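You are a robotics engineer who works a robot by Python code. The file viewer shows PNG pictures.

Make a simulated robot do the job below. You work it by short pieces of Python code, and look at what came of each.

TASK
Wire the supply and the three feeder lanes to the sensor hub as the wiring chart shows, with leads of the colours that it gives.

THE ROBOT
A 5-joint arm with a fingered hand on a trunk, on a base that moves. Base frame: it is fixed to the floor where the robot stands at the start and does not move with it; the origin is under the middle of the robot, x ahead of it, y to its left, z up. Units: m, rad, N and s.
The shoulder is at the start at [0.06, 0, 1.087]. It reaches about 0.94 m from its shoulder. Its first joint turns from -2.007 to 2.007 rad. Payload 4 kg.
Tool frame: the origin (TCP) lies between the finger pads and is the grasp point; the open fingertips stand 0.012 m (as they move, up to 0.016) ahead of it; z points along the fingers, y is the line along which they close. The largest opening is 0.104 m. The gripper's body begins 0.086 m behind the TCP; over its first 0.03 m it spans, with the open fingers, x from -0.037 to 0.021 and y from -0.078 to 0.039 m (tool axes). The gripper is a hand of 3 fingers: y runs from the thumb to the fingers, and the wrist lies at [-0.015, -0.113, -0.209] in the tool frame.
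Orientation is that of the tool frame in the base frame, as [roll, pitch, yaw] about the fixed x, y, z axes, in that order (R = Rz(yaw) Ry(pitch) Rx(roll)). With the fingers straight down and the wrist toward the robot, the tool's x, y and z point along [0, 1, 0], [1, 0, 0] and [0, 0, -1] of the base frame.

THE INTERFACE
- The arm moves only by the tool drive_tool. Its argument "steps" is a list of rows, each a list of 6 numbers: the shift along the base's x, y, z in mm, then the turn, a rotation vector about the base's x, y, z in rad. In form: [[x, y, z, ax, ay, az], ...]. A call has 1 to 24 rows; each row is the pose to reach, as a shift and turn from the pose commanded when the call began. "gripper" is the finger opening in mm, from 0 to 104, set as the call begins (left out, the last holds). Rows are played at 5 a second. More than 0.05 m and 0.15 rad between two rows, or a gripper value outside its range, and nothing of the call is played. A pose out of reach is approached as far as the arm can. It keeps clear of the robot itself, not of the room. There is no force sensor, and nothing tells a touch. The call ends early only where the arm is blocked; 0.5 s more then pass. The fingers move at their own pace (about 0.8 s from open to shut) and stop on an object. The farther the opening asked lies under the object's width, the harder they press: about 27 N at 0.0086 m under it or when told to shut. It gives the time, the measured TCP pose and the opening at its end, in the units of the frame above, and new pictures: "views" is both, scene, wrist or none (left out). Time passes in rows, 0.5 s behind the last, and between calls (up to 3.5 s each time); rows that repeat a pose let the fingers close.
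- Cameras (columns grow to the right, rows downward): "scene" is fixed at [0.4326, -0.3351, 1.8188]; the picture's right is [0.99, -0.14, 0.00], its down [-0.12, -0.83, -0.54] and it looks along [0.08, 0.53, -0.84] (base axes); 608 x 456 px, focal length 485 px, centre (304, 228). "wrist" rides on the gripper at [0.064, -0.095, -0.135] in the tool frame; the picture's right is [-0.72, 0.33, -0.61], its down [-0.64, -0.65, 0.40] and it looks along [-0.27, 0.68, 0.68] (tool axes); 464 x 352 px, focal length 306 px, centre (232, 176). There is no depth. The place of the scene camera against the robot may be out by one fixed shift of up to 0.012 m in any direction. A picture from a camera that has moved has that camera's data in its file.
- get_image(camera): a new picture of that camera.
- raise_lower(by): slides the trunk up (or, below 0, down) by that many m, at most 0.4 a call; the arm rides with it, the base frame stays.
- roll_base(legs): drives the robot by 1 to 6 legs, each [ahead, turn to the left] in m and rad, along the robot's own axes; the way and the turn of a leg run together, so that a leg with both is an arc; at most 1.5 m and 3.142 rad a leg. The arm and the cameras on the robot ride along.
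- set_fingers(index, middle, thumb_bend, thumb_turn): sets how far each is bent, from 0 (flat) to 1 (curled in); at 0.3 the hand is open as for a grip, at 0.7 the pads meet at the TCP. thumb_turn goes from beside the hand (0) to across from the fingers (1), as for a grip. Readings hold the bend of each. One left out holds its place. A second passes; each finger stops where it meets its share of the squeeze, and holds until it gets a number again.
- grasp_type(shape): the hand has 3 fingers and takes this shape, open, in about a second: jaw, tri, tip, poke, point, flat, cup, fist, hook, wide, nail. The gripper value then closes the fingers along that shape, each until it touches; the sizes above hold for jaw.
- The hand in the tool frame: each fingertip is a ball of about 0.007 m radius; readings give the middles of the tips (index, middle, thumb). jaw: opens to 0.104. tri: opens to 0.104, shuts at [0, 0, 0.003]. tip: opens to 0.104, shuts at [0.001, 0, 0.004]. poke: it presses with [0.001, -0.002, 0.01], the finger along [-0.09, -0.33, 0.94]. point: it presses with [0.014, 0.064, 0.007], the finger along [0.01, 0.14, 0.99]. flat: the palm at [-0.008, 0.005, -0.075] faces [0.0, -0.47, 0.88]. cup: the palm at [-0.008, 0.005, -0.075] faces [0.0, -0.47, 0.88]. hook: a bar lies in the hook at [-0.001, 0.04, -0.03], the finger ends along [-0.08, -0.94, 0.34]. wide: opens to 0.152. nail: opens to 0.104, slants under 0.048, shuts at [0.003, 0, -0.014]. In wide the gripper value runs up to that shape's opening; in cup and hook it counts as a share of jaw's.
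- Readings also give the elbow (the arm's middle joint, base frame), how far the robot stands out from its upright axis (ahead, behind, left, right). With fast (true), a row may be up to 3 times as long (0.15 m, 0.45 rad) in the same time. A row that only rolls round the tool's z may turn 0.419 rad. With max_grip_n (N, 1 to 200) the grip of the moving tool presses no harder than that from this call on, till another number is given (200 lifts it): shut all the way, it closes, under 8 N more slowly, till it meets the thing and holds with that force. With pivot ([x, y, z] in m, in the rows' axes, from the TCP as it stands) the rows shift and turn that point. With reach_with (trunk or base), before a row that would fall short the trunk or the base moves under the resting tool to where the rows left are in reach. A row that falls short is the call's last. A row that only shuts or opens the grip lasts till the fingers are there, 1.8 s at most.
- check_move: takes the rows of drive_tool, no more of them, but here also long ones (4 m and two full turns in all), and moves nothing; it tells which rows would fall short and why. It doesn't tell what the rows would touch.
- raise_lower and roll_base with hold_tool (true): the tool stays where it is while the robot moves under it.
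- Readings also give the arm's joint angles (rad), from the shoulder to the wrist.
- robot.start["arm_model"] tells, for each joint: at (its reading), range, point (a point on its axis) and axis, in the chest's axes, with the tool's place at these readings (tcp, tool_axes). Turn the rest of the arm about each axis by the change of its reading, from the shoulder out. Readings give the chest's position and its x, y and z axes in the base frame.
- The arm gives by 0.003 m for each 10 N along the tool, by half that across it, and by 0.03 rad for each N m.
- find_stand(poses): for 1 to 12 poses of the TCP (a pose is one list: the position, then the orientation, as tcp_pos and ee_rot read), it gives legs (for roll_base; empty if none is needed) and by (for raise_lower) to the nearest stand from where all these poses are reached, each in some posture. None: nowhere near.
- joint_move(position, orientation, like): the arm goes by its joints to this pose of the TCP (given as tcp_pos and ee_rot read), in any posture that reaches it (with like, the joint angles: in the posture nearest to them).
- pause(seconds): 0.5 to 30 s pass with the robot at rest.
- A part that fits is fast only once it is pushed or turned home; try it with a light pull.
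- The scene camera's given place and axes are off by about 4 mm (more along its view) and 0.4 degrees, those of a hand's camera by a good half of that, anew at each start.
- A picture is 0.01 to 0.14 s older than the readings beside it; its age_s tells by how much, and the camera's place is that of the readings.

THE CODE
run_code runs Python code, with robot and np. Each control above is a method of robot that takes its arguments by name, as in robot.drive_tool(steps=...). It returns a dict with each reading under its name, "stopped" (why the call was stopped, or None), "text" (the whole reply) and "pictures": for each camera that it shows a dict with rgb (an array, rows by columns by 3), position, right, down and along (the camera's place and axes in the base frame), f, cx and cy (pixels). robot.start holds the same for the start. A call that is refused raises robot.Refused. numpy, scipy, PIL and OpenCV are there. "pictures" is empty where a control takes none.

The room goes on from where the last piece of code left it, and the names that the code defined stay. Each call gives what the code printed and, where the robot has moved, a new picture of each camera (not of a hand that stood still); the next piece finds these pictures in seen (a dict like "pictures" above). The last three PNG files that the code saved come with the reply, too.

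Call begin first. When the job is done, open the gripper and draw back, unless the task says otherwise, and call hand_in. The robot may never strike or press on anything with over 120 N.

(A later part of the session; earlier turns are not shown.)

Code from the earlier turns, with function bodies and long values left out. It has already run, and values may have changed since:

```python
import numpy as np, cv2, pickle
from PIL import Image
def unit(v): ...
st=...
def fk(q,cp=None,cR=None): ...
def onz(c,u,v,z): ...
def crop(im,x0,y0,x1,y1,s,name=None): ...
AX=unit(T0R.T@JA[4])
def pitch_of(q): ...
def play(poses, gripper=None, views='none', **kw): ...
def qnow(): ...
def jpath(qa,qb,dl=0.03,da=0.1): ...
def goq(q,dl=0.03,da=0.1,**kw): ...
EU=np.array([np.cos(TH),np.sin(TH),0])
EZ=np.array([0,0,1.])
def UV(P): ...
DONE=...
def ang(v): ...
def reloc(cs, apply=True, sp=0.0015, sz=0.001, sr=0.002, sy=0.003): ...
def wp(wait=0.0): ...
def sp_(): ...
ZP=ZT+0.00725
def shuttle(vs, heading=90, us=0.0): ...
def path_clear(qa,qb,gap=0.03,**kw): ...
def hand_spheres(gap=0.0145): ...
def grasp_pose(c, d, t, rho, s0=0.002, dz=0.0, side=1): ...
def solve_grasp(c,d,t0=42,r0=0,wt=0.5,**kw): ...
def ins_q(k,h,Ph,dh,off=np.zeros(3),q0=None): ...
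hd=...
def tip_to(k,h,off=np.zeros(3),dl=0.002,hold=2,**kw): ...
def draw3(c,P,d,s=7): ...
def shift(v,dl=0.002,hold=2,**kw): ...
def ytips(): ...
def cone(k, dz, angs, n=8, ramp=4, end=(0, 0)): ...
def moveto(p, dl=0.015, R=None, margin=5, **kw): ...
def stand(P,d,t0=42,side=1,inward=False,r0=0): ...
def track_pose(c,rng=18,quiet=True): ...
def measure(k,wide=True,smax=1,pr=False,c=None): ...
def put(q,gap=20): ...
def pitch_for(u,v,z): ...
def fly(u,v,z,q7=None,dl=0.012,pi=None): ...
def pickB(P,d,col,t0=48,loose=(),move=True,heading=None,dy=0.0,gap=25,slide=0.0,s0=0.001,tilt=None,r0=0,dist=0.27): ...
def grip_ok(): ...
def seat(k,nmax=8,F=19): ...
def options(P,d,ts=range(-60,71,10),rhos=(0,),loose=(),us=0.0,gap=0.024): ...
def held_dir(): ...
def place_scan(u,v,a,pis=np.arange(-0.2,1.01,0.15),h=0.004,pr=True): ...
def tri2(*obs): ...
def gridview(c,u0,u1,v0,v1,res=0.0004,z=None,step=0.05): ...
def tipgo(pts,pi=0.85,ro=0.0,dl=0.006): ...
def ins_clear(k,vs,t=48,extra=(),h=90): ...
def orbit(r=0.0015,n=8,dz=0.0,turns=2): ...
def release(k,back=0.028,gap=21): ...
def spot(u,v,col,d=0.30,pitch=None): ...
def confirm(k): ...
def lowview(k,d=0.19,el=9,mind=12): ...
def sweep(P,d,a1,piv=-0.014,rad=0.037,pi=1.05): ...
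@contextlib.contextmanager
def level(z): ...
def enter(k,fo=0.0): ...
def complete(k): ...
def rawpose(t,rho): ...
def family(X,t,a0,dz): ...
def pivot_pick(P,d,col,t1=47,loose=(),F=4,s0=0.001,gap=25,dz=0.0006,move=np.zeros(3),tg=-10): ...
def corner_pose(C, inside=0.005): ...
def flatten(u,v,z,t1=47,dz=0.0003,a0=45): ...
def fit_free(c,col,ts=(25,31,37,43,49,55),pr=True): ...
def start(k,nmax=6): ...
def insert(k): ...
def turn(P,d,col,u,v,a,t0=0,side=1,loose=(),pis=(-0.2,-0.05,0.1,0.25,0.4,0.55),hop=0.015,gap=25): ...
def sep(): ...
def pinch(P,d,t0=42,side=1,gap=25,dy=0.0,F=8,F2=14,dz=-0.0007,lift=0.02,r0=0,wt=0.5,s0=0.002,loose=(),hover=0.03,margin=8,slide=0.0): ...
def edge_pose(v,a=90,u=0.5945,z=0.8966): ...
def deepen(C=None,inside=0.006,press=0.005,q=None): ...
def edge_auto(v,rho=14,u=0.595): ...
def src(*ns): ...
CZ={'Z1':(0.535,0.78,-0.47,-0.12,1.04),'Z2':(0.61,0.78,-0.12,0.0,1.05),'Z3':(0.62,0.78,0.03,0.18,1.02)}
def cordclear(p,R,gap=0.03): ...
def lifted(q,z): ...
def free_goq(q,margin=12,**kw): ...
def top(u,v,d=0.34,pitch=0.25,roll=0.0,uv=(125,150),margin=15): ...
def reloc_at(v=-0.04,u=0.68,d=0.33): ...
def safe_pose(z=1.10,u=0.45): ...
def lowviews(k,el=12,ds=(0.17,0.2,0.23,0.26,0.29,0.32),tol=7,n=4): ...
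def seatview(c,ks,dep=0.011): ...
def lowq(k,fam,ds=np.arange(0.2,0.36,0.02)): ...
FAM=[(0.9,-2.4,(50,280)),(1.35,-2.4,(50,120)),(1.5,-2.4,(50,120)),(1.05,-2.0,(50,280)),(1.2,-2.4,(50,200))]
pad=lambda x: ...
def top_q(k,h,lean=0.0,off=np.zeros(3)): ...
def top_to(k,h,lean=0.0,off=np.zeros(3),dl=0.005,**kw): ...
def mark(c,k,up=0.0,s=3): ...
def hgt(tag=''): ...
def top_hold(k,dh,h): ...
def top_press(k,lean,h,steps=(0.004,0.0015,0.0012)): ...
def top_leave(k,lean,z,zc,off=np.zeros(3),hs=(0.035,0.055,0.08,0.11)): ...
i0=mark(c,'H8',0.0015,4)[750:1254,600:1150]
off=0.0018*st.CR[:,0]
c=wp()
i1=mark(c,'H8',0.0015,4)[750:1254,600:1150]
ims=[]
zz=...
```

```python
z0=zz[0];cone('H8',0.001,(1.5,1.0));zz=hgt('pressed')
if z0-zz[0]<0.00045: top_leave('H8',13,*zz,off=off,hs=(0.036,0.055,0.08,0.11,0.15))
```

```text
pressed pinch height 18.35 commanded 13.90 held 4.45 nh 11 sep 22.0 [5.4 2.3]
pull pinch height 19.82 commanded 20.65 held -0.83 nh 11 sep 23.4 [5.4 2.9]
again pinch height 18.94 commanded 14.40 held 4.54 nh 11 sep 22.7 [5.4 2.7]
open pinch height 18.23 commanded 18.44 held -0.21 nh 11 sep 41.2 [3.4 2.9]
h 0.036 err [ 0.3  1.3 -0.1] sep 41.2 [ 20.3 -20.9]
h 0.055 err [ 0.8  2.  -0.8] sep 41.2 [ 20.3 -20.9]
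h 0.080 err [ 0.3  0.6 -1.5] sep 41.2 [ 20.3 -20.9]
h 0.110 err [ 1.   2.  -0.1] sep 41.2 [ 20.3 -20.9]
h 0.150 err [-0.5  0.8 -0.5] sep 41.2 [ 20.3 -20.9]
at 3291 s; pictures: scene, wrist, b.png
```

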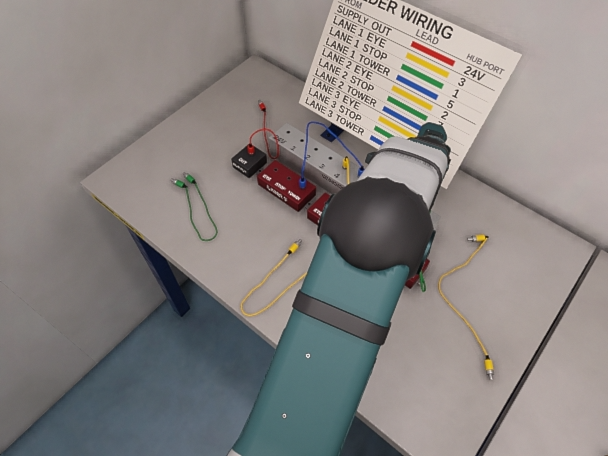

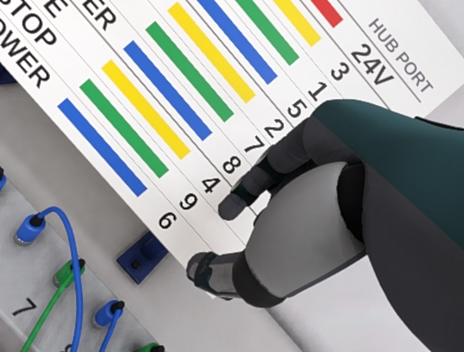

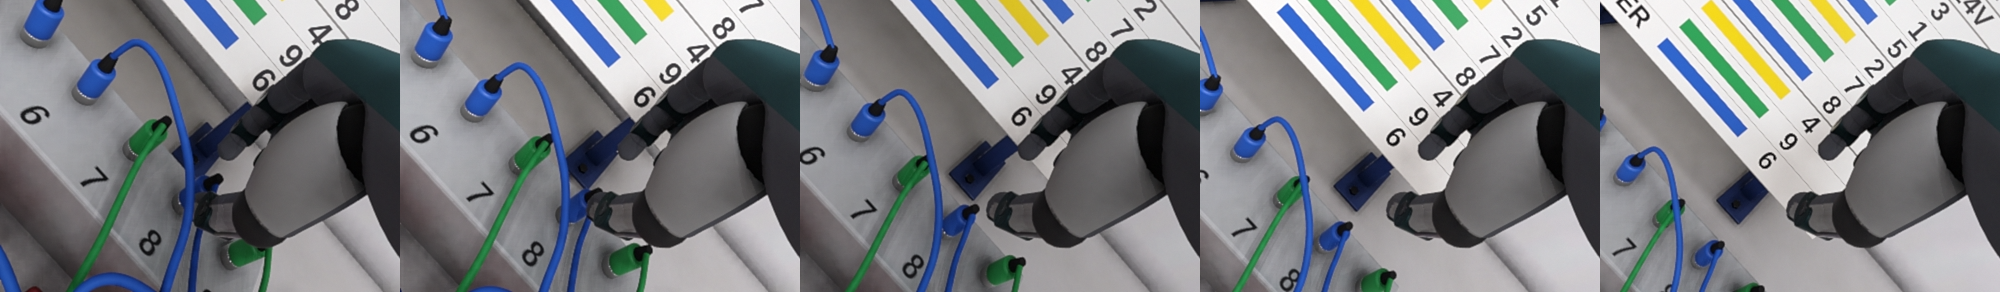

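```python
moveto(st.Cp+0.05*EZ-0.03*EU,dl=0.015)
q=lowq('3T',FAM[2]);free_goq(q);cA=wp(0.6)
q=lowq('3E',FAM[2]);free_goq(q);cB=wp(0.6)
a=seatview(cA,['2T','3E','3S','3T','H6','H7','H8','H9']);b=seatview(cB,['2S','2T','3E','H4','H5','H6','H7','H8'])
Wd=max(a.shape[1],b.shape[1]);pad=lambda x:np.pad(x,((0,0),(0,Wd-x.shape[1]),(0,0)))
Image.fromarray(np.vstack([pad(a),pad(b)])).save('a.png')
Image.fromarray(cv2.resize(np.hstack([cA['rgb'][::-1,::-1],cB['rgb'][::-1,::-1]]),None,fx=2,fy=2,interpolation=cv2.INTER_CUBIC)).save('b.png')
```

```text
3T d 0.28 el 11.5 [ 0.85  1.31  2.13 -1.8  -2.4 ] (56.6, 'palm', 'table') (19.7, 'Z1') [ 0.363 -0.453  0.953]
3E d 0.26 el 11.6 [ 0.73  1.3   2.02 -1.68 -2.4 ] (53.4, 'palm', 'table') (8.6, 'Z1') [ 0.389 -0.392  0.95 ]
at 3302 s; pictures: scene, wrist, a.png, b.png
```

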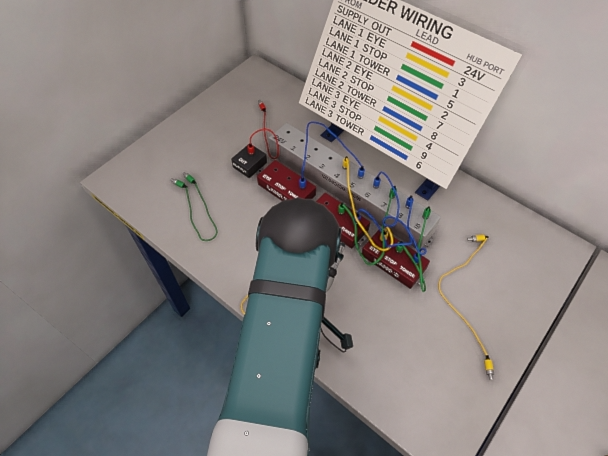

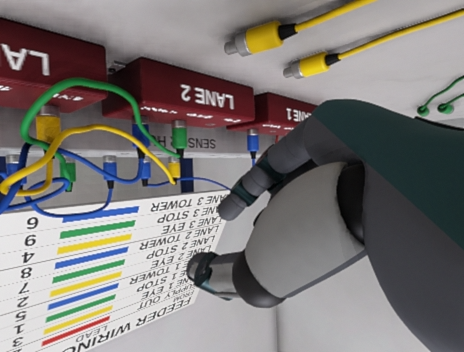

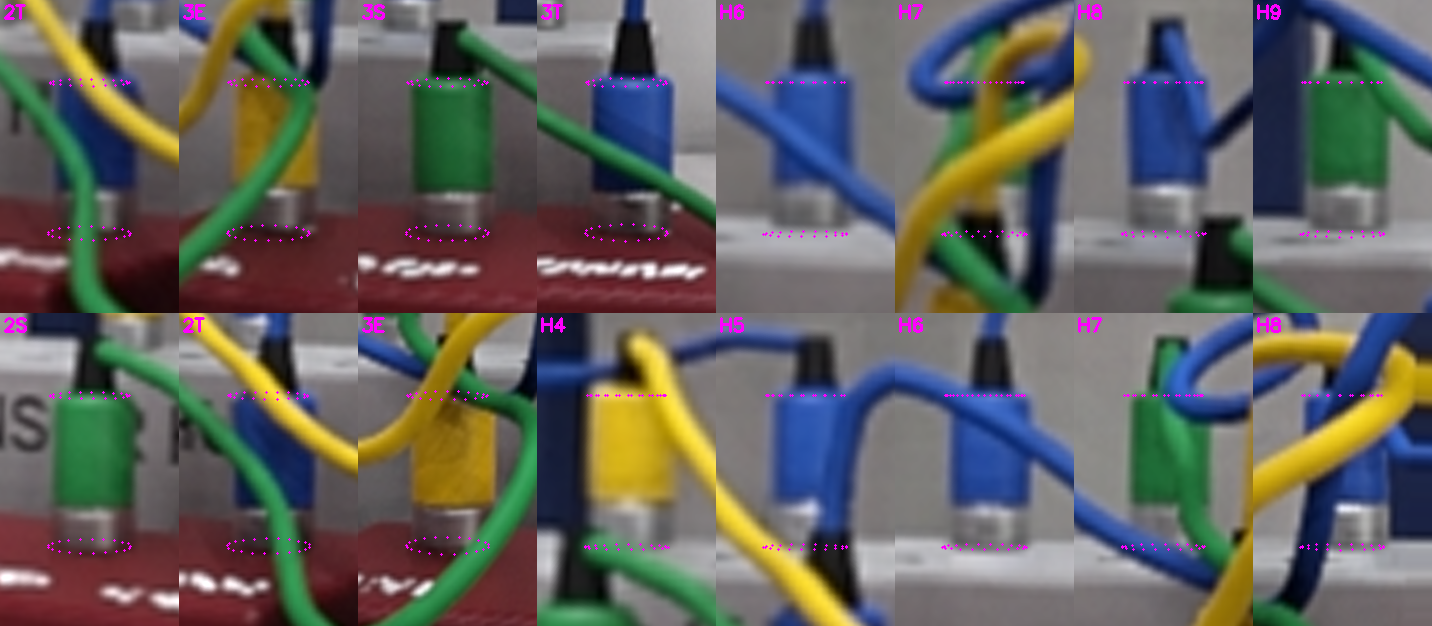

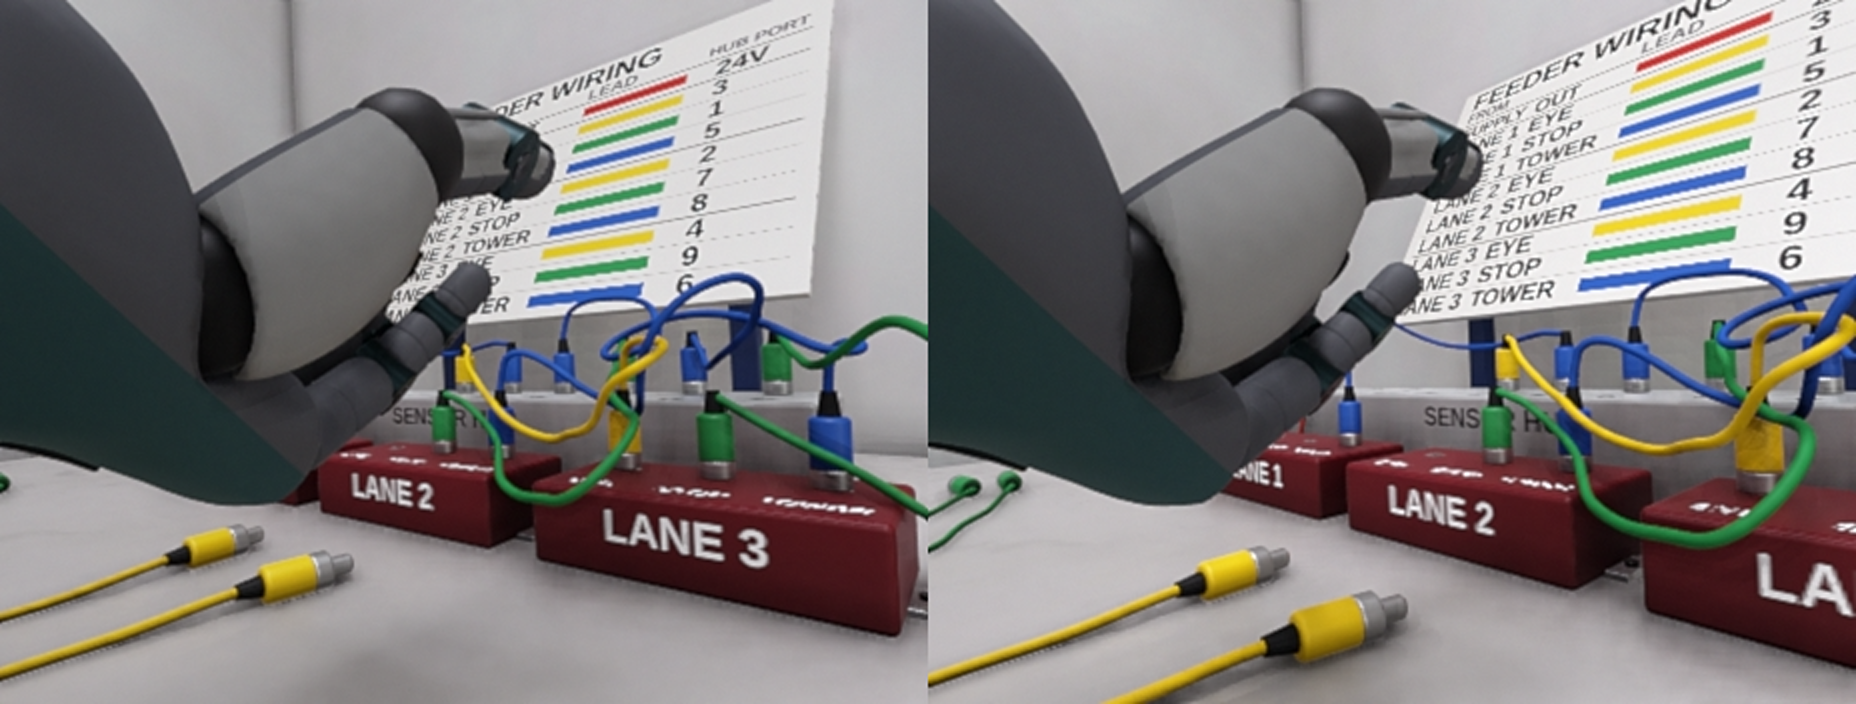

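```python
CZ['Z4']=(0.58,0.75,-0.43,-0.30,1.05)
P,d=spot(0.546,-0.640,'y',0.30);print(UV(P),ang(d));print([(np.round(UV(f[1]),3),round(ang(f[2]))) for f in hd.F])
Image.fromarray(gridview(hd.ct,0.35,0.85,-0.75,-0.3,res=0.0007)).save('a.png')
p,R,x=solve_grasp(P,unit(d*[1,1,0]),t0=-30,wt=0.1,side=-1);print(x)
hd.t=x[0];hd.side=-1;hd.dt=R.T@unit(d*[1,1,0])
for (u,v,a) in [(0.40,-0.64,170),(0.37,-0.56,110),(0.50,-0.38,60)]:
    print(u,v,a)
    try: place_scan(u,v,a,pis=(-0.2,0,0.2,0.4,0.6))
    except Exception as e: print('  none')
hd.dt=None
```

```text
0 y U 0.5456 V -0.6384 ang -141.6 err 0.11
[ 0.5456 -0.6384  0.8673] -141.61367772736628
[(array([ 0.546, -0.638,  0.867]), -142)]
[-31.2745  -0.0088]
0.4 -0.64 170
pi -0.20 q7 1.75 ang 168 tilt -36 centre up 13.9 plug gap 7.4 [(4.0, 'tips', 'table'), (8.4, 'fing', 'table')]
pi 0.00 q7 1.75 ang 167 tilt -25 centre up 14.6 plug gap 11.5 [(4.0, 'tips', 'table'), (8.2, 'fing', 'table')]
pi 0.20 q7 1.75 ang 166 tilt -13 centre up 14.8 plug gap 15.5 [(4.0, 'tips', 'table'), (7.9, 'fing', 'table')]
pi 0.40 q7 1.75 ang 166 tilt -2 centre up 14.6 plug gap 15.3 [(4.0, 'tips', 'table'), (7.3, 'fing', 'table')]
pi 0.60 q7 1.75 ang 166 tilt 9 centre up 14.0 plug gap 11.1 [(4.0, 'tips', 'table'), (6.5, 'fing', 'table')]
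0.37 -0.56 110
pi -0.20 q7 2.90 ang 113 tilt -30 centre up 11.7 plug gap 6.8 [(4.0, 'tips', 'table'), (10.9, 'fing', 'table')]
pi 0.00 q7 2.95 ang 116 tilt -25 centre up 14.6 plug gap 11.5 [(4.0, 'tips', 'table'), (8.3, 'fing', 'table')]
pi 0.20 q7 2.95 ang 119 tilt -18 centre up 17.0 plug gap 16.0 [(4.0, 'tips', 'table'), (5.3, 'fing', 'table')]
pi 0.60 q7 -2.95 ang 108 tilt -15 centre up 25.5 plug gap 25.5 [(4.0, 'fing', 'table'), (4.0, 'mid', 'table')]
0.5 -0.38 60
pi -0.20 q7 -2.05 ang 65 tilt -17 centre up 13.1 plug gap 12.7 [(4.0, 'tips', 'table'), (9.8, 'fing', 'table')]
pi 0.00 q7 -2.00 ang 66 tilt -24 centre up 14.6 plug gap 11.5 [(4.0, 'tips', 'table'), (8.3, 'fing', 'table')]
pi 0.20 q7 -1.95 ang 67 tilt -33 centre up 15.3 plug gap 9.8 [(4.0, 'tips', 'table'), (6.7, 'fing', 'table')]
pi 0.40 q7 -1.85 ang 67 tilt -42 centre up 15.2 plug gap 7.0 [(4.0, 'tips', 'table'), (5.6, 'fing', 'table')]
pi 0.60 q7 -1.70 ang 65 tilt -53 centre up 13.7 plug gap 2.9 [(4.0, 'tips', 'table'), (5.2, 'fing', 'table')]
at 3314 s; pictures: scene, wrist, a.png
```

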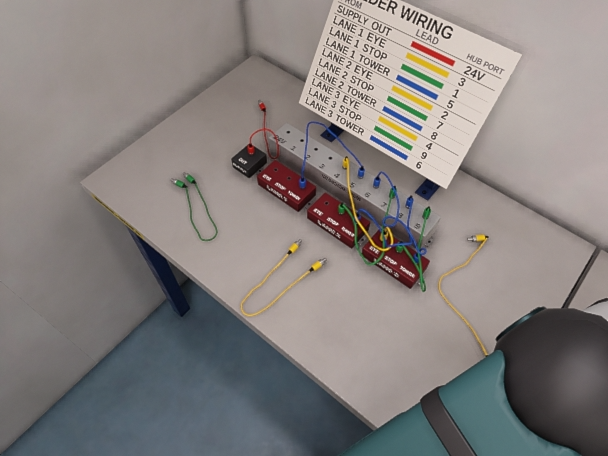

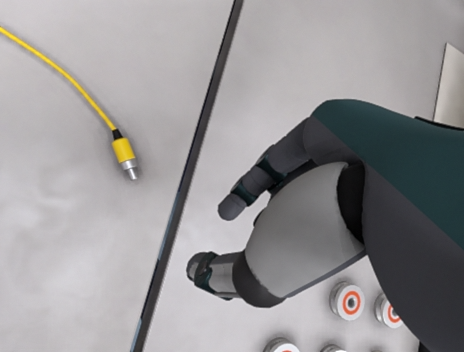

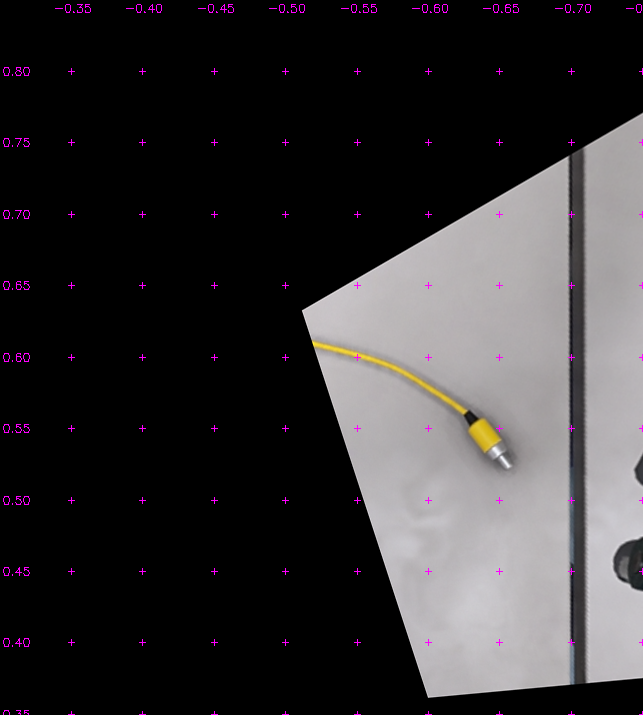

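```python
d=unit(d*[1,1,0]);P=P*[1,1,0]+ZP*EZ
ims=pinch(P,d,t0=-30,side=-1,wt=0.1,F2=18,s0=0.0);hd.dt=st.CR.T@d
Image.fromarray(np.hstack(ims)).save('a.png')
for w in [(0.47,-0.63,1.0),(0.42,-0.63,1.28),(0.37,-0.65,1.25),(0.42,-0.52,1.1)]: print(w,pitch_for(*w))
```

```text
t,rho [-31.5  -0. ] q [ 1.56  1.14  1.97 -0.79  0.79] e 0.0000 [(-0.3, 'tips', 'table'), (10.5, 'fing', 'table'), (14.4, 'thumb', 'table')]
sep [40.6 40.6 41.  24. ] held up 1.9 1.4
lifted sep 23.0
(0.47, -0.63, 1.0) 0.0
(0.42, -0.63, 1.28) 0.0
(0.37, -0.65, 1.25) 0.0
(0.42, -0.52, 1.1) 0.0
at 3325 s; pictures: scene, wrist, a.png
```

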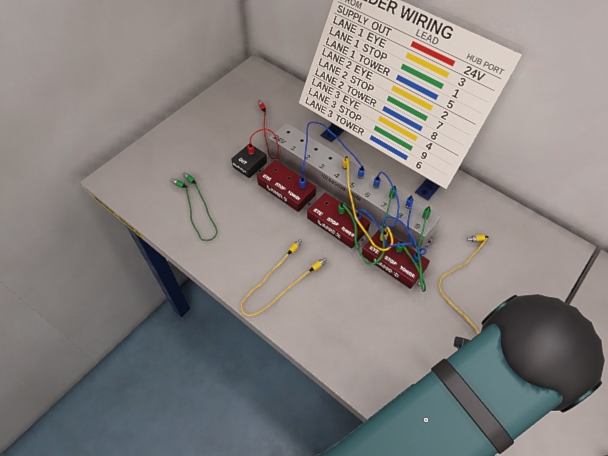

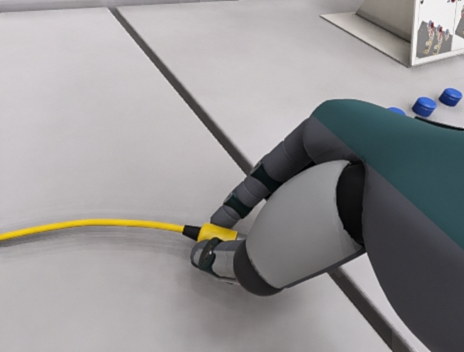

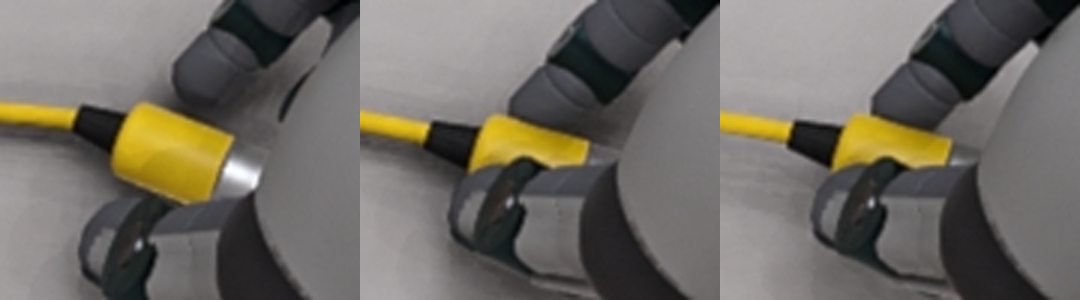

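```python
fly(0.52,-0.62,0.98,q7=0.6,pi=0.7,dl=0.012)
fly(0.48,-0.61,1.13,q7=0.2,pi=0.7,dl=0.012);c1=wp();print(sep())
fly(0.45,-0.61,1.22,q7=-0.3,pi=0.7,dl=0.008);c2=wp();print(sep())
fly(0.44,-0.61,1.285,q7=-0.8,pi=0.7,dl=0.006);c3=wp(1.5);print(sep())
Image.fromarray(np.hstack([c1['rgb'],c2['rgb'],c3['rgb']])).save('a.png')
```

```text
23.0
24.2
23.599999999999998
at 3338 s; pictures: scene, wrist, a.png
```

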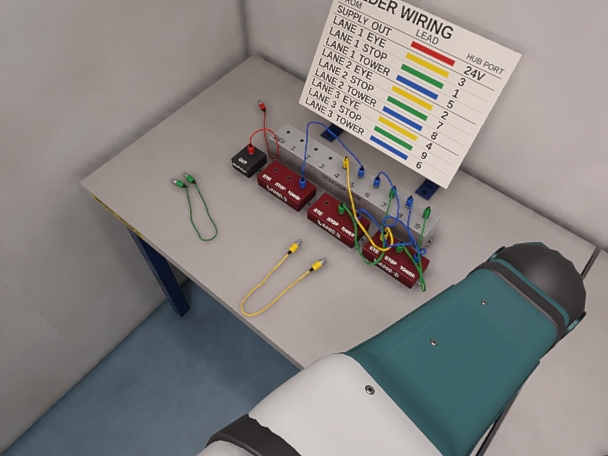

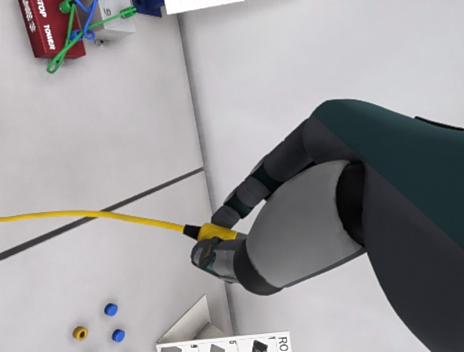

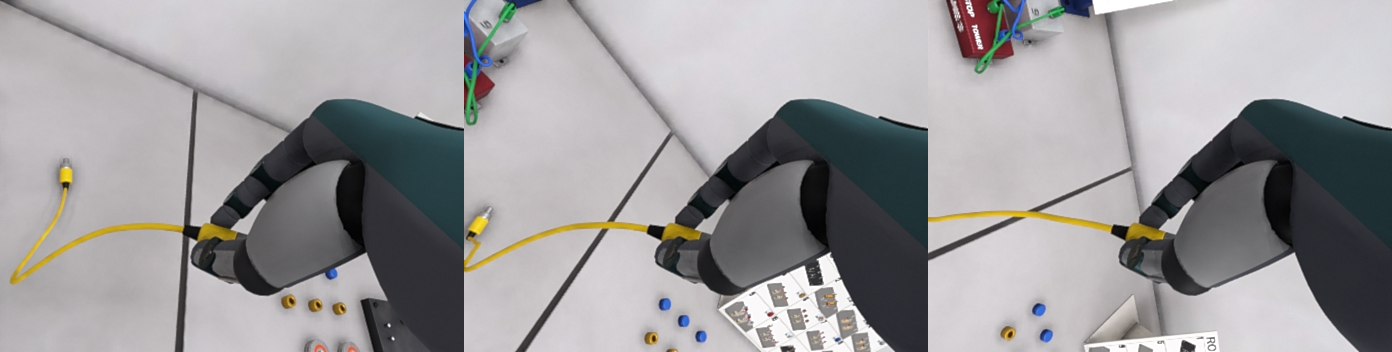

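```python
fly(0.42,-0.61,1.285,q7=-1.4,pi=0.45,dl=0.004);fly(0.405,-0.61,1.285,q7=-1.95,pi=0.2,dl=0.004);c1=wp(3.0);print(sep())
qP=place_scan(0.495,-0.335,68,pis=(-0.3,-0.2,-0.1,0,0.1),h=0.002);print(np.round(qP,2),cordclear(*fk(qP)))
print(UV(st.CR@hd.dt))
c=sp_();Image.fromarray(c1['rgb']).save('a.png')
```

```text
23.1
pi -0.30 q7 -2.15 ang 74 tilt -14 centre up 9.9 plug gap 10.4 [(2.0, 'tips', 'table'), (8.8, 'fing', 'table')]
pi -0.20 q7 -2.15 ang 76 tilt -18 centre up 10.9 plug gap 10.1 [(2.0, 'tips', 'table'), (8.0, 'fing', 'table')]
pi -0.10 q7 -2.10 ang 74 tilt -21 centre up 11.8 plug gap 9.9 [(2.0, 'tips', 'table'), (7.1, 'fing', 'table')]
pi 0.00 q7 -2.05 ang 73 tilt -25 centre up 12.6 plug gap 9.5 [(2.0, 'tips', 'table'), (6.2, 'fing', 'table')]
pi 0.10 q7 -2.05 ang 76 tilt -28 centre up 13.1 plug gap 8.8 [(2.0, 'tips', 'table'), (5.4, 'fing', 'table')]
[ 0.82  1.21  1.3   0.93 -2.15] (-21.3, 'Z1')
[0.6573 0.522  0.5436]
at 3350 s; pictures: scene, wrist, a.png
```

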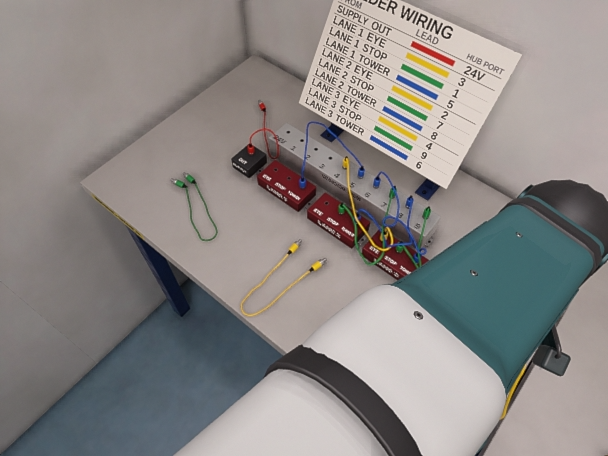

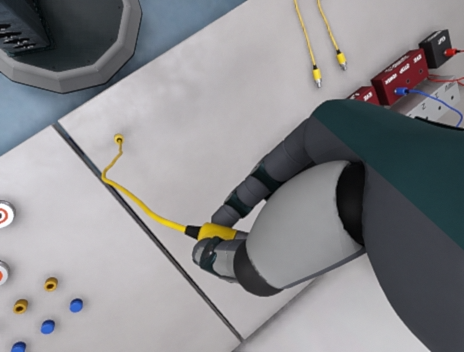

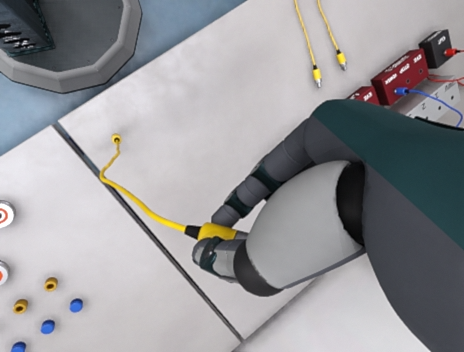

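```python
src('onz')
for z in (0.88,0.90,0.93): print(z,UV(onz(c1,np.array([118,140.]),z)))
for (u,v) in ((0.495,-0.335),(0.48,-0.335),(0.47,-0.33)):
    for pi in (-0.2,0,0.2):
        q=place_scan(u,v,66,pis=(pi,),h=0.002,pr=False);p,R=fk(q)
        print(u,v,pi,np.round(q,2),cordclear(p,R),[(n,np.round(UV(p+S[:,:3]@R.T)[:,0].max()+S[:,3].max(),3)) for n,S in hand_spheres(0.025).items() if n in('cam','palm','thumb','wrist')])
```

```text
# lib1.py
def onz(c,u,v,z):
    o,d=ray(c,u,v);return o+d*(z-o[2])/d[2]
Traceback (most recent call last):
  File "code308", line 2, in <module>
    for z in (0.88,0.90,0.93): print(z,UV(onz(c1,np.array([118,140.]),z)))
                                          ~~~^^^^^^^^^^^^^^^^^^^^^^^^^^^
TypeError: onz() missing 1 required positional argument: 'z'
at 3350 s; pictures: none, as the robot has not moved
```

```python
for z in (0.88,0.90,0.93): print(z,UV(onz(c1,118,140,z)))
for (u,v) in ((0.495,-0.335),(0.48,-0.335),(0.47,-0.33)):
    for pi in (-0.2,0,0.2):
        q=place_scan(u,v,68,pis=(pi,),h=0.002,pr=False);p,R=fk(q)
        print(u,v,pi,np.round(q,2),cordclear(p,R),[(n,np.round(UV(p+S[:,:3]@R.T)[:,0].max()+S[:,3].max(),3)) for n,S in hand_spheres(0.025).items() if n in('cam','palm','thumb','wrist')])
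```

```text
0.88 [ 0.385  -0.6442  0.88  ]
0.9 [ 0.3823 -0.6432  0.9   ]
0.93 [ 0.3783 -0.6416  0.93  ]
0.495 -0.335 -0.2 [ 0.82  1.14  1.43  0.77 -2.15] (-5.2, 'Z1') [('thumb', np.float64(0.526)), ('palm', np.float64(0.509)), ('wrist', np.float64(0.56)), ('cam', np.float64(0.51))]
0.495 -0.335 0 [ 0.82  1.06  1.63  0.45 -2.05] (17.9, 'Z1') [('thumb', np.float64(0.52)), ('palm', np.float64(0.491)), ('wrist', np.float64(0.521)), ('cam', np.float64(0.471))]
0.495 -0.335 0.2 [ 0.82  1.    1.8   0.13 -2.  ] (21.1, 'Z1') [('thumb', np.float64(0.513)), ('palm', np.float64(0.47)), ('wrist', np.float64(0.496)), ('cam', np.float64(0.439))]
0.48 -0.335 -0.2 [ 0.8   1.12  1.49  0.73 -2.1 ] (7.9, 'Z1') [('thumb', np.float64(0.511)), ('palm', np.float64(0.496)), ('wrist', np.float64(0.546)), ('cam', np.float64(0.493))]
0.48 -0.335 0 [ 0.8   1.03  1.69  0.42 -2.05] (32.8, 'Z1') [('thumb', np.float64(0.505)), ('palm', np.float64(0.475)), ('wrist', np.float64(0.506)), ('cam', np.float64(0.456))]
0.48 -0.335 0.2 [ 0.8   0.99  1.86  0.1  -2.  ] (35.9, 'Z1') [('thumb', np.float64(0.498)), ('palm', np.float64(0.455)), ('wrist', np.float64(0.481)), ('cam', np.float64(0.424))]
0.47 -0.33 -0.2 [ 0.79  1.11  1.52  0.71 -2.1 ] (18.4, 'Z1') [('thumb', np.float64(0.501)), ('palm', np.float64(0.485)), ('wrist', np.float64(0.535)), ('cam', np.float64(0.484))]
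0.47 -0.33 0 [ 0.79  1.02  1.72  0.4  -2.05] (42.6, 'Z1') [('thumb', np.float64(0.495)), ('palm', np.float64(0.464)), ('wrist', np.float64(0.495)), ('cam', np.float64(0.447))]
0.47 -0.33 0.2 [ 0.78  0.98  1.88  0.09 -1.95] (46.3, 'Z1') [('thumb', np.float64(0.488)), ('palm', np.float64(0.447)), ('wrist', np.float64(0.473)), ('cam', np.float64(0.414))]
at 3350 s; pictures: none, as the robot has not moved
```

```python
qP=place_scan(0.495,-0.335,68,pis=(0.0,),h=0.002)
fly(0.405,-0.61,1.235,q7=-1.95,pi=0.2,dl=0.005);c1=wp(0.5)
fly(0.42,-0.57,1.19,q7=-1.95,pi=0.15,dl=0.01);fly(0.45,-0.48,1.09,q7=-2.0,pi=0.1,dl=0.012);c2=wp()
fly(0.48,-0.39,0.97,q7=-2.0,pi=0.05,dl=0.012);fly(0.49,-0.35,0.915,q7=-2.05,pi=0.0,dl=0.01);c3=wp()
Image.fromarray(np.hstack([c1['rgb'],c2['rgb'],c3['rgb']])).save('a.png');print(sep())
```

```text
pi 0.00 q7 -2.05 ang 73 tilt -25 centre up 12.6 plug gap 9.5 [(2.0, 'tips', 'table'), (6.2, 'fing', 'table')]
23.900000000000002
at 3368 s; pictures: scene, wrist, a.png
```

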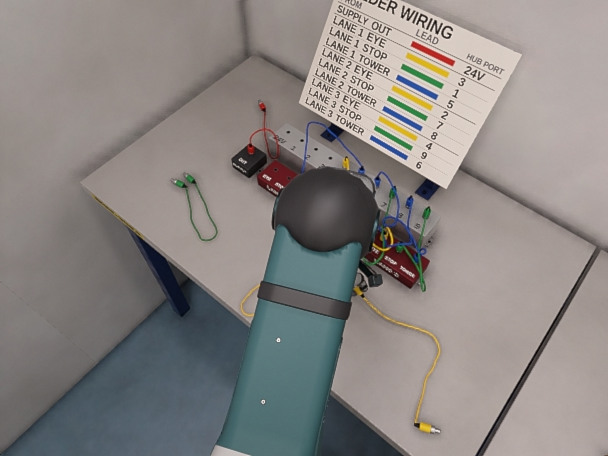

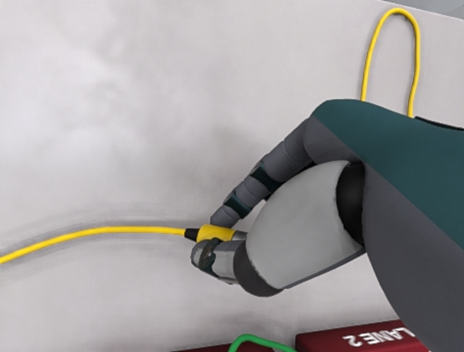

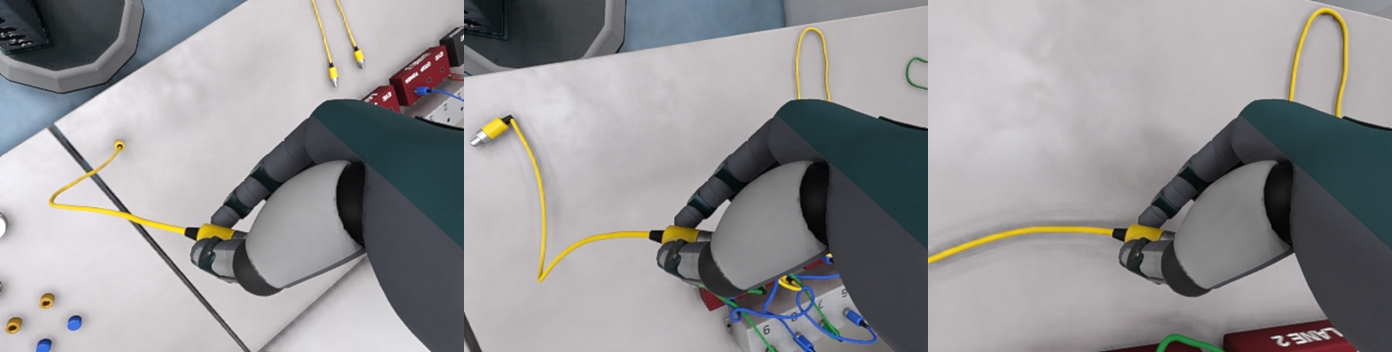

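```python
put(qP,gap=25);hd.dt=None
P,d=spot(0.495,-0.335,'y',0.28);Image.fromarray(gridview(hd.ct,0.35,0.65,-0.6,-0.2,res=0.0005)).save('a.png')
print('r',ang(grasp_pose(P,unit(d*[1,1,0]),48,0)[1]@AX),stand(P,unit(d*[1,1,0]),48))
for vs in (-0.62,-0.55,-0.45,-0.35): ins_clear('2E',vs)
```

```text
view from 0.34
0 y U 0.5060 V -0.3356 ang 82.5 err 0.13
1 y U 0.5002 V -0.2348 ang -11.0 err 0.14
stand V -0.767 r 37.1
r 37.098119188719664 -0.7674489164095157
2E vs -0.62 r 38 [ 0.91  1.38  0.99 -0.17 -0.98] [(7.5, 'thumb', 'plug2S'), (9.7, 'tips', 'L2'), (9.8, 'tips', 'plug2S')]
2E vs -0.55 r 33 [ 0.99  1.28  1.23 -0.31 -0.98] [(9.7, 'tips', 'L2'), (9.9, 'thumb', 'plug2S'), (10.3, 'tips', 'plug2S')]
2E vs -0.45 r 27 [ 1.11  1.19  1.47 -0.45 -0.98] [(9.7, 'tips', 'L2'), (11.4, 'tips', 'plug2S'), (13.8, 'thumb', 'plug2S')]
2E vs -0.35 r 19 [ 1.24  1.13  1.63 -0.55 -0.98] [(9.7, 'tips', 'L2'), (13.1, 'tips', 'plug2S'), (16.5, 'tips', 'plug2S')]
at 3380 s; pictures: scene, wrist, a.png
```

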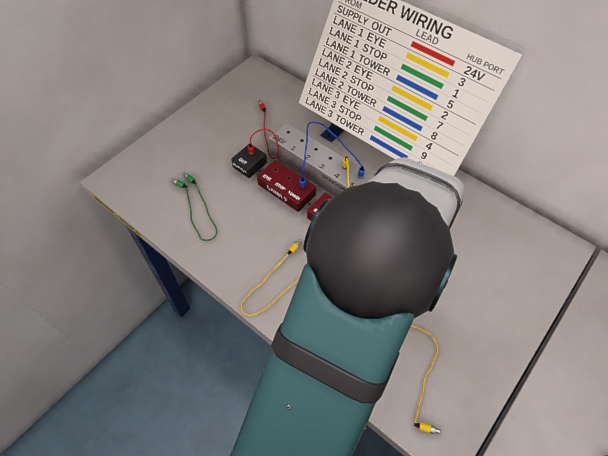

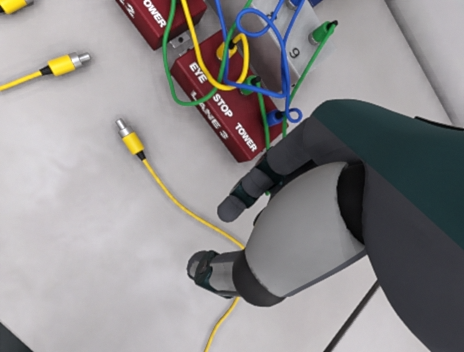

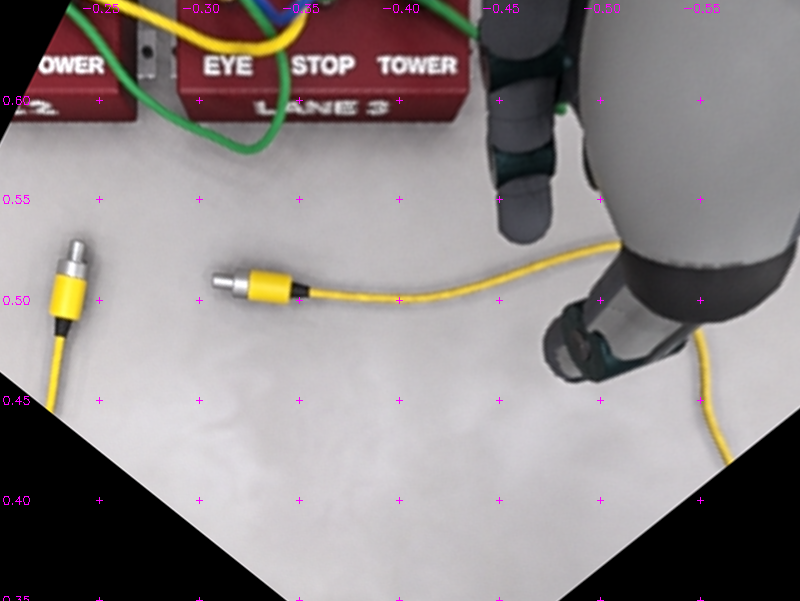

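```python
code='''
def safe_goq(q,margin=15,**kw):
    qa=qnow();e=min(cordclear(*fk(qa))[0],cordclear(*fk(q))[0]);m=min(cordclear(p,R)[0] for p,R in jpath(qa,q,0.02,0.1))
    if m<min(0,e-3):
        print('routing round the cords');return free_goq(q,margin=margin,**{k:v for k,v in kw.items() if k not in('dl','da')})
    m=path_clear(qa,q);assert m[0]>margin,m
    return goq(q,**kw)
'''
open('lib69.py','w').write(code);exec(code)
hd.rv=-0.08
pickB(P,d,'y',t0=48,s0=0.0005)
```

```text
r 37 stand -0.767
shoulder [ 0.0024 -0.769   1.2854] heading 90.2
reloc holes [['H0', 'H2', 'H3', '1E', '1S', '2E']] shift UV [ 0.3175  0.229  -0.1599] rot [ 2.2192  0.4256 -3.3024] cost 3.0
view from 0.37
relook U 0.5060 V -0.3353 ang 83.6 tilt -1.9 err 0.13
routing round the cords
two views [-0.  -0.2  1. ] ang 84.5 tilt -4.5 err 0.15
t,rho [44.9  0.7] q [ 0.92  1.31  1.57 -0.71  1.02] e 0.0000 [(-0.4, 'tips', 'table'), (9.4, 'fing', 'table'), (11.5, 'thumb', 'table')]
sep [40.1 41.5 39.6 24.3] held up 2.2 0.8
lifted sep 24.8
in hand [46.1 -0.9  1.7 -0.4  1. ] sc 28 prior t 44.9 y 0.7
at 3406 s; pictures: scene, wrist, a.png
```

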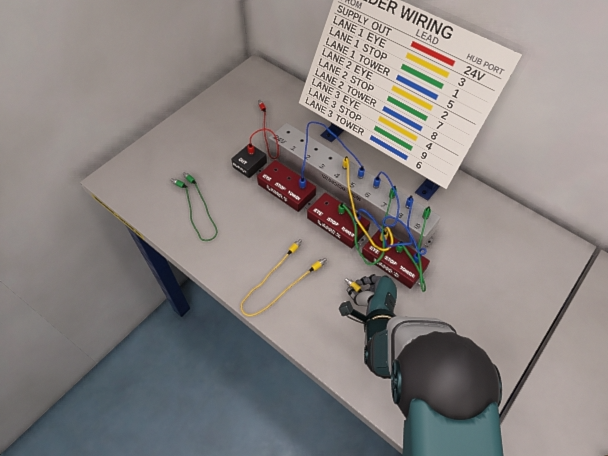

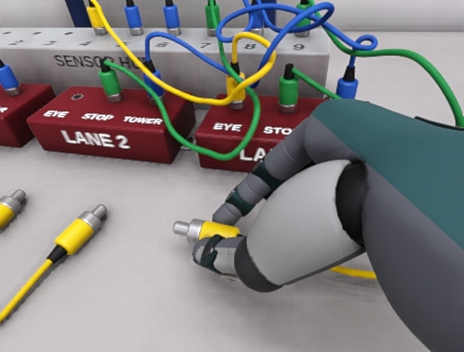

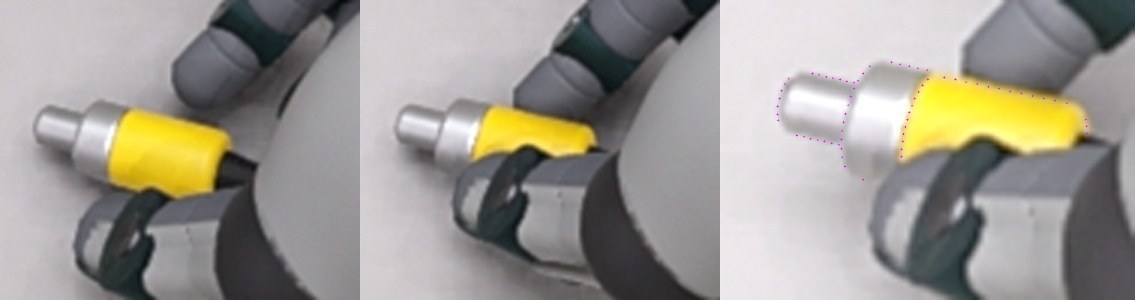

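```python
fly(0.48,-0.38,0.95,pi=1.0);fly(0.46,-0.49,0.98,pi=1.0,dl=0.015)
shuttle(-0.42,90);print(UV(st.Cp),sep())
q=ins_q('2E',0.05,hd.P,hd.d);p,R=fk(q);print(np.round(q,2),UV(p),pitch_of(q))
fly(0.53,-0.16,1.0,q7=0.0,pi=1.0);c=wp(0.5);reloc([c])
fly(0.58,-0.16,0.985,q7=q[4],pi=pitch_of(q));c=sp_()
Image.fromarray(crop(c['rgb'],240,100,480,400,3)).save('a.png')
```

```text
shoulder [ 0.0031 -0.4243  1.2853] heading 90.1
[ 0.4587 -0.1456  0.9799] 24.3
[ 1.14  1.01  1.64 -0.47 -1.01] [ 0.6313 -0.1569  0.9768] 0.9621892801907755
reloc holes [['H0', 'H1', 'H3', '1E', '1S']] shift UV [ 0.3524  0.6343 -0.694 ] rot [-0.7741  1.0596 -2.0526] cost 2.3
at 3421 s; pictures: scene, wrist, a.png
```

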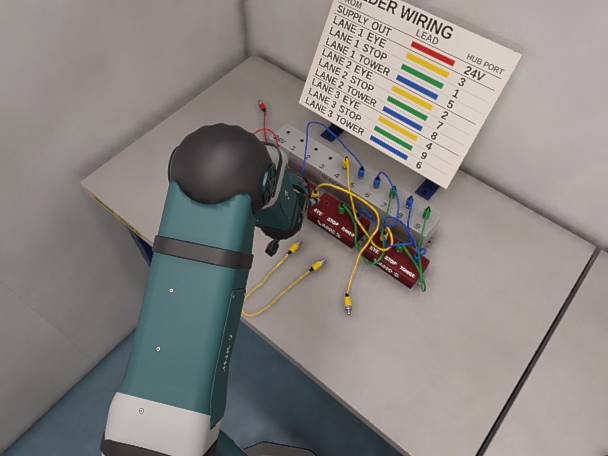

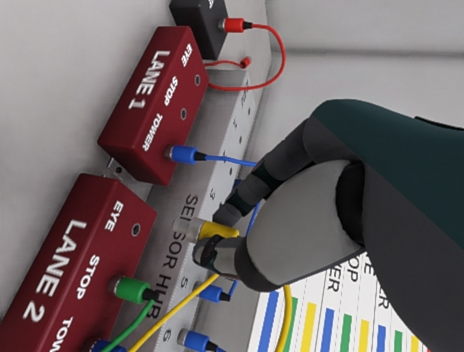

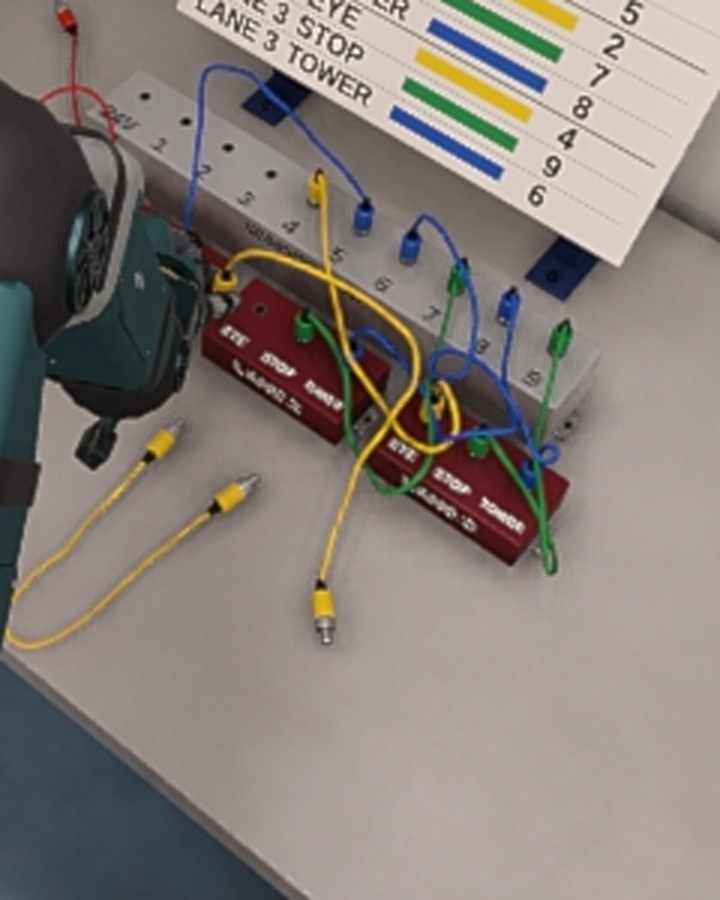

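```python
code='''
def over(k,h=0.014):
    hd.k=k;hd.bias=np.zeros(3)
    tip_to(k,h,dl=0.007);hd.ps[0]=2;m=measure(k,pr=True);hd.ims=[m['im']];print('sep',sep(),ytips())
    Image.fromarray(np.hstack([cv2.resize(draw3(m['c'],hd.P,hd.d),(600,434)),cv2.resize(m['im'],(int(m['im'].shape[1]*434/m['im'].shape[0]),434))])).save('a.png');return m
'''
open('lib70.py','w').write(code);exec(code)
fly(0.62,-0.157,0.965,q7=q[4],pi=pitch_of(q));m=over('2E')
```

```text
holes [('1S', [0.6, 1.2]), ('2E', [0.7, 0.7])] dUV [-0.8  0.2 -0.2] rot [-0.5  0.3  2.1]
x [43.5 -0.5  1.6  1.6  1. ] sc 28 nh 2| fwd -1.6 left 2.0 up 13.68 | lean -1.1 3.1 | held -0.2
sep 23.2 1.7999999999999994
at 3424 s; pictures: scene, wrist, a.png
```

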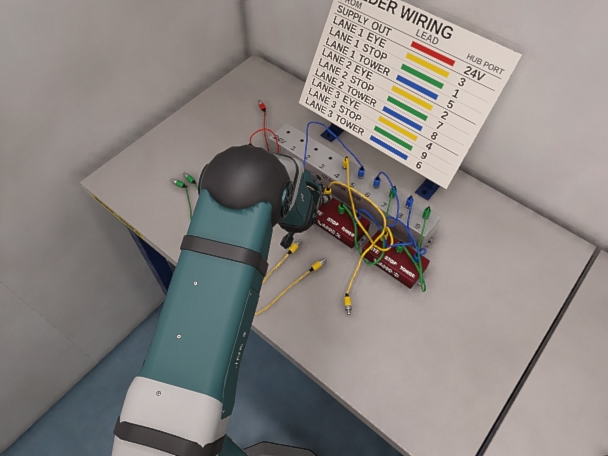

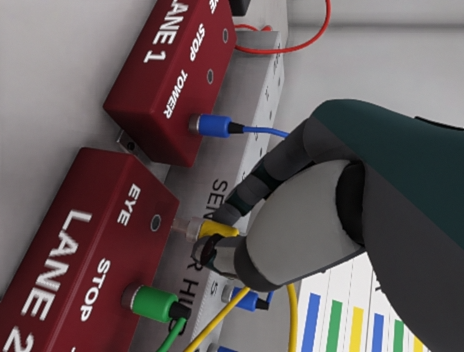

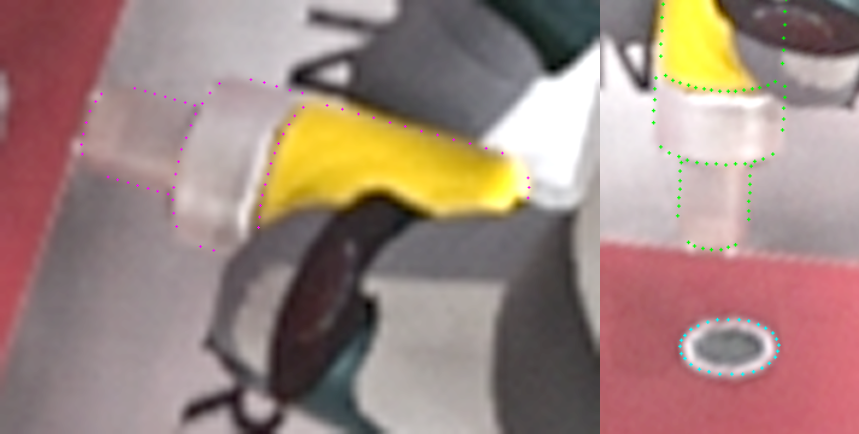

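```python
hd.pm[0]=hd.x[0];hd.pm[4]=1.5;hd.ps[4]=0.9
tip_to('2E',0.008,dl=0.003);m=measure('2E',pr=True);print(ytips(),st.tips[[0,2]].tolist(),st.gap)
hd.pm[4]=(hd.x[4]+ytips()+0.9)/2;hd.ps[4]=0.6;print(hd.pm)
ok=insert('2E');print(ok,DONE)
```

```text
holes [('1S', [-0.2, 1.4]), ('2E', [0.4, 1.3])] dUV [-0.8  0.4 -0.1] rot [1.2 1.8 0.9]
x [43.4 -2.4  0.6  0.8  1.9] sc 30 nh 2| fwd 1.9 left -0.2 up 7.08 | lean -0.5 -0.4 | held -0.1
1.0499999999999996 [[0.0017, 0.013, 0.0038], [0.0024, -0.0117, 0.0035]] 0.0091
[np.float64(43.511121690951924), -1.5, 2.2, -1.5, np.float64(1.9244044056835452)]
x [43.6 -2.7  0.6  1.5  2.1] sc 31 nh 2| fwd 0.7 left -0.5 up 3.36 | lean 0.5 0.3 | held -0.2
x [43.6 -2.7  0.5  1.7  2.1] sc 32 nh 2| fwd 0.4 left 0.5 up 2.23 | lean 0.6 0.5 | held 0.3
x [43.3 -2.9  0.8  2.   2. ] sc 31 nh 30| fwd -0.2 left 0.1 up -0.68 | lean 0.6 0.9 | held 0.5
x [43.4 -2.2  1.2  0.8  2. ] sc 29 nh 30| fwd -1.2 left -0.3 up -0.50 | lean 0.0 -0.2 | held 1.3
searching
x [43.3 -2.3  1.2  1.6  2. ] sc 29 nh 30| fwd -0.8 left -0.1 up -0.51 | lean 0.4 0.6 | held 1.3
searching
x [43.4 -2.3  1.2  1.9  2.1] sc 29 nh 30| fwd -0.5 left 0.2 up -0.51 | lean 0.5 0.7 | held 1.3
true up -0.73 load 1.0 gap 0.0085
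NOT ENTERED
False {'3T': 'b', 'S': 'r', '3S': 'g', 'H9': 'g', '3E': 'y', '2T': 'b', 'H8': 'b', '2S': 'g', 'H7': 'g', 'H6': 'b', '1T': 'b', 'H5': 'b', 'H4': 'y'}
at 3433 s; pictures: scene, wrist, a.png
```

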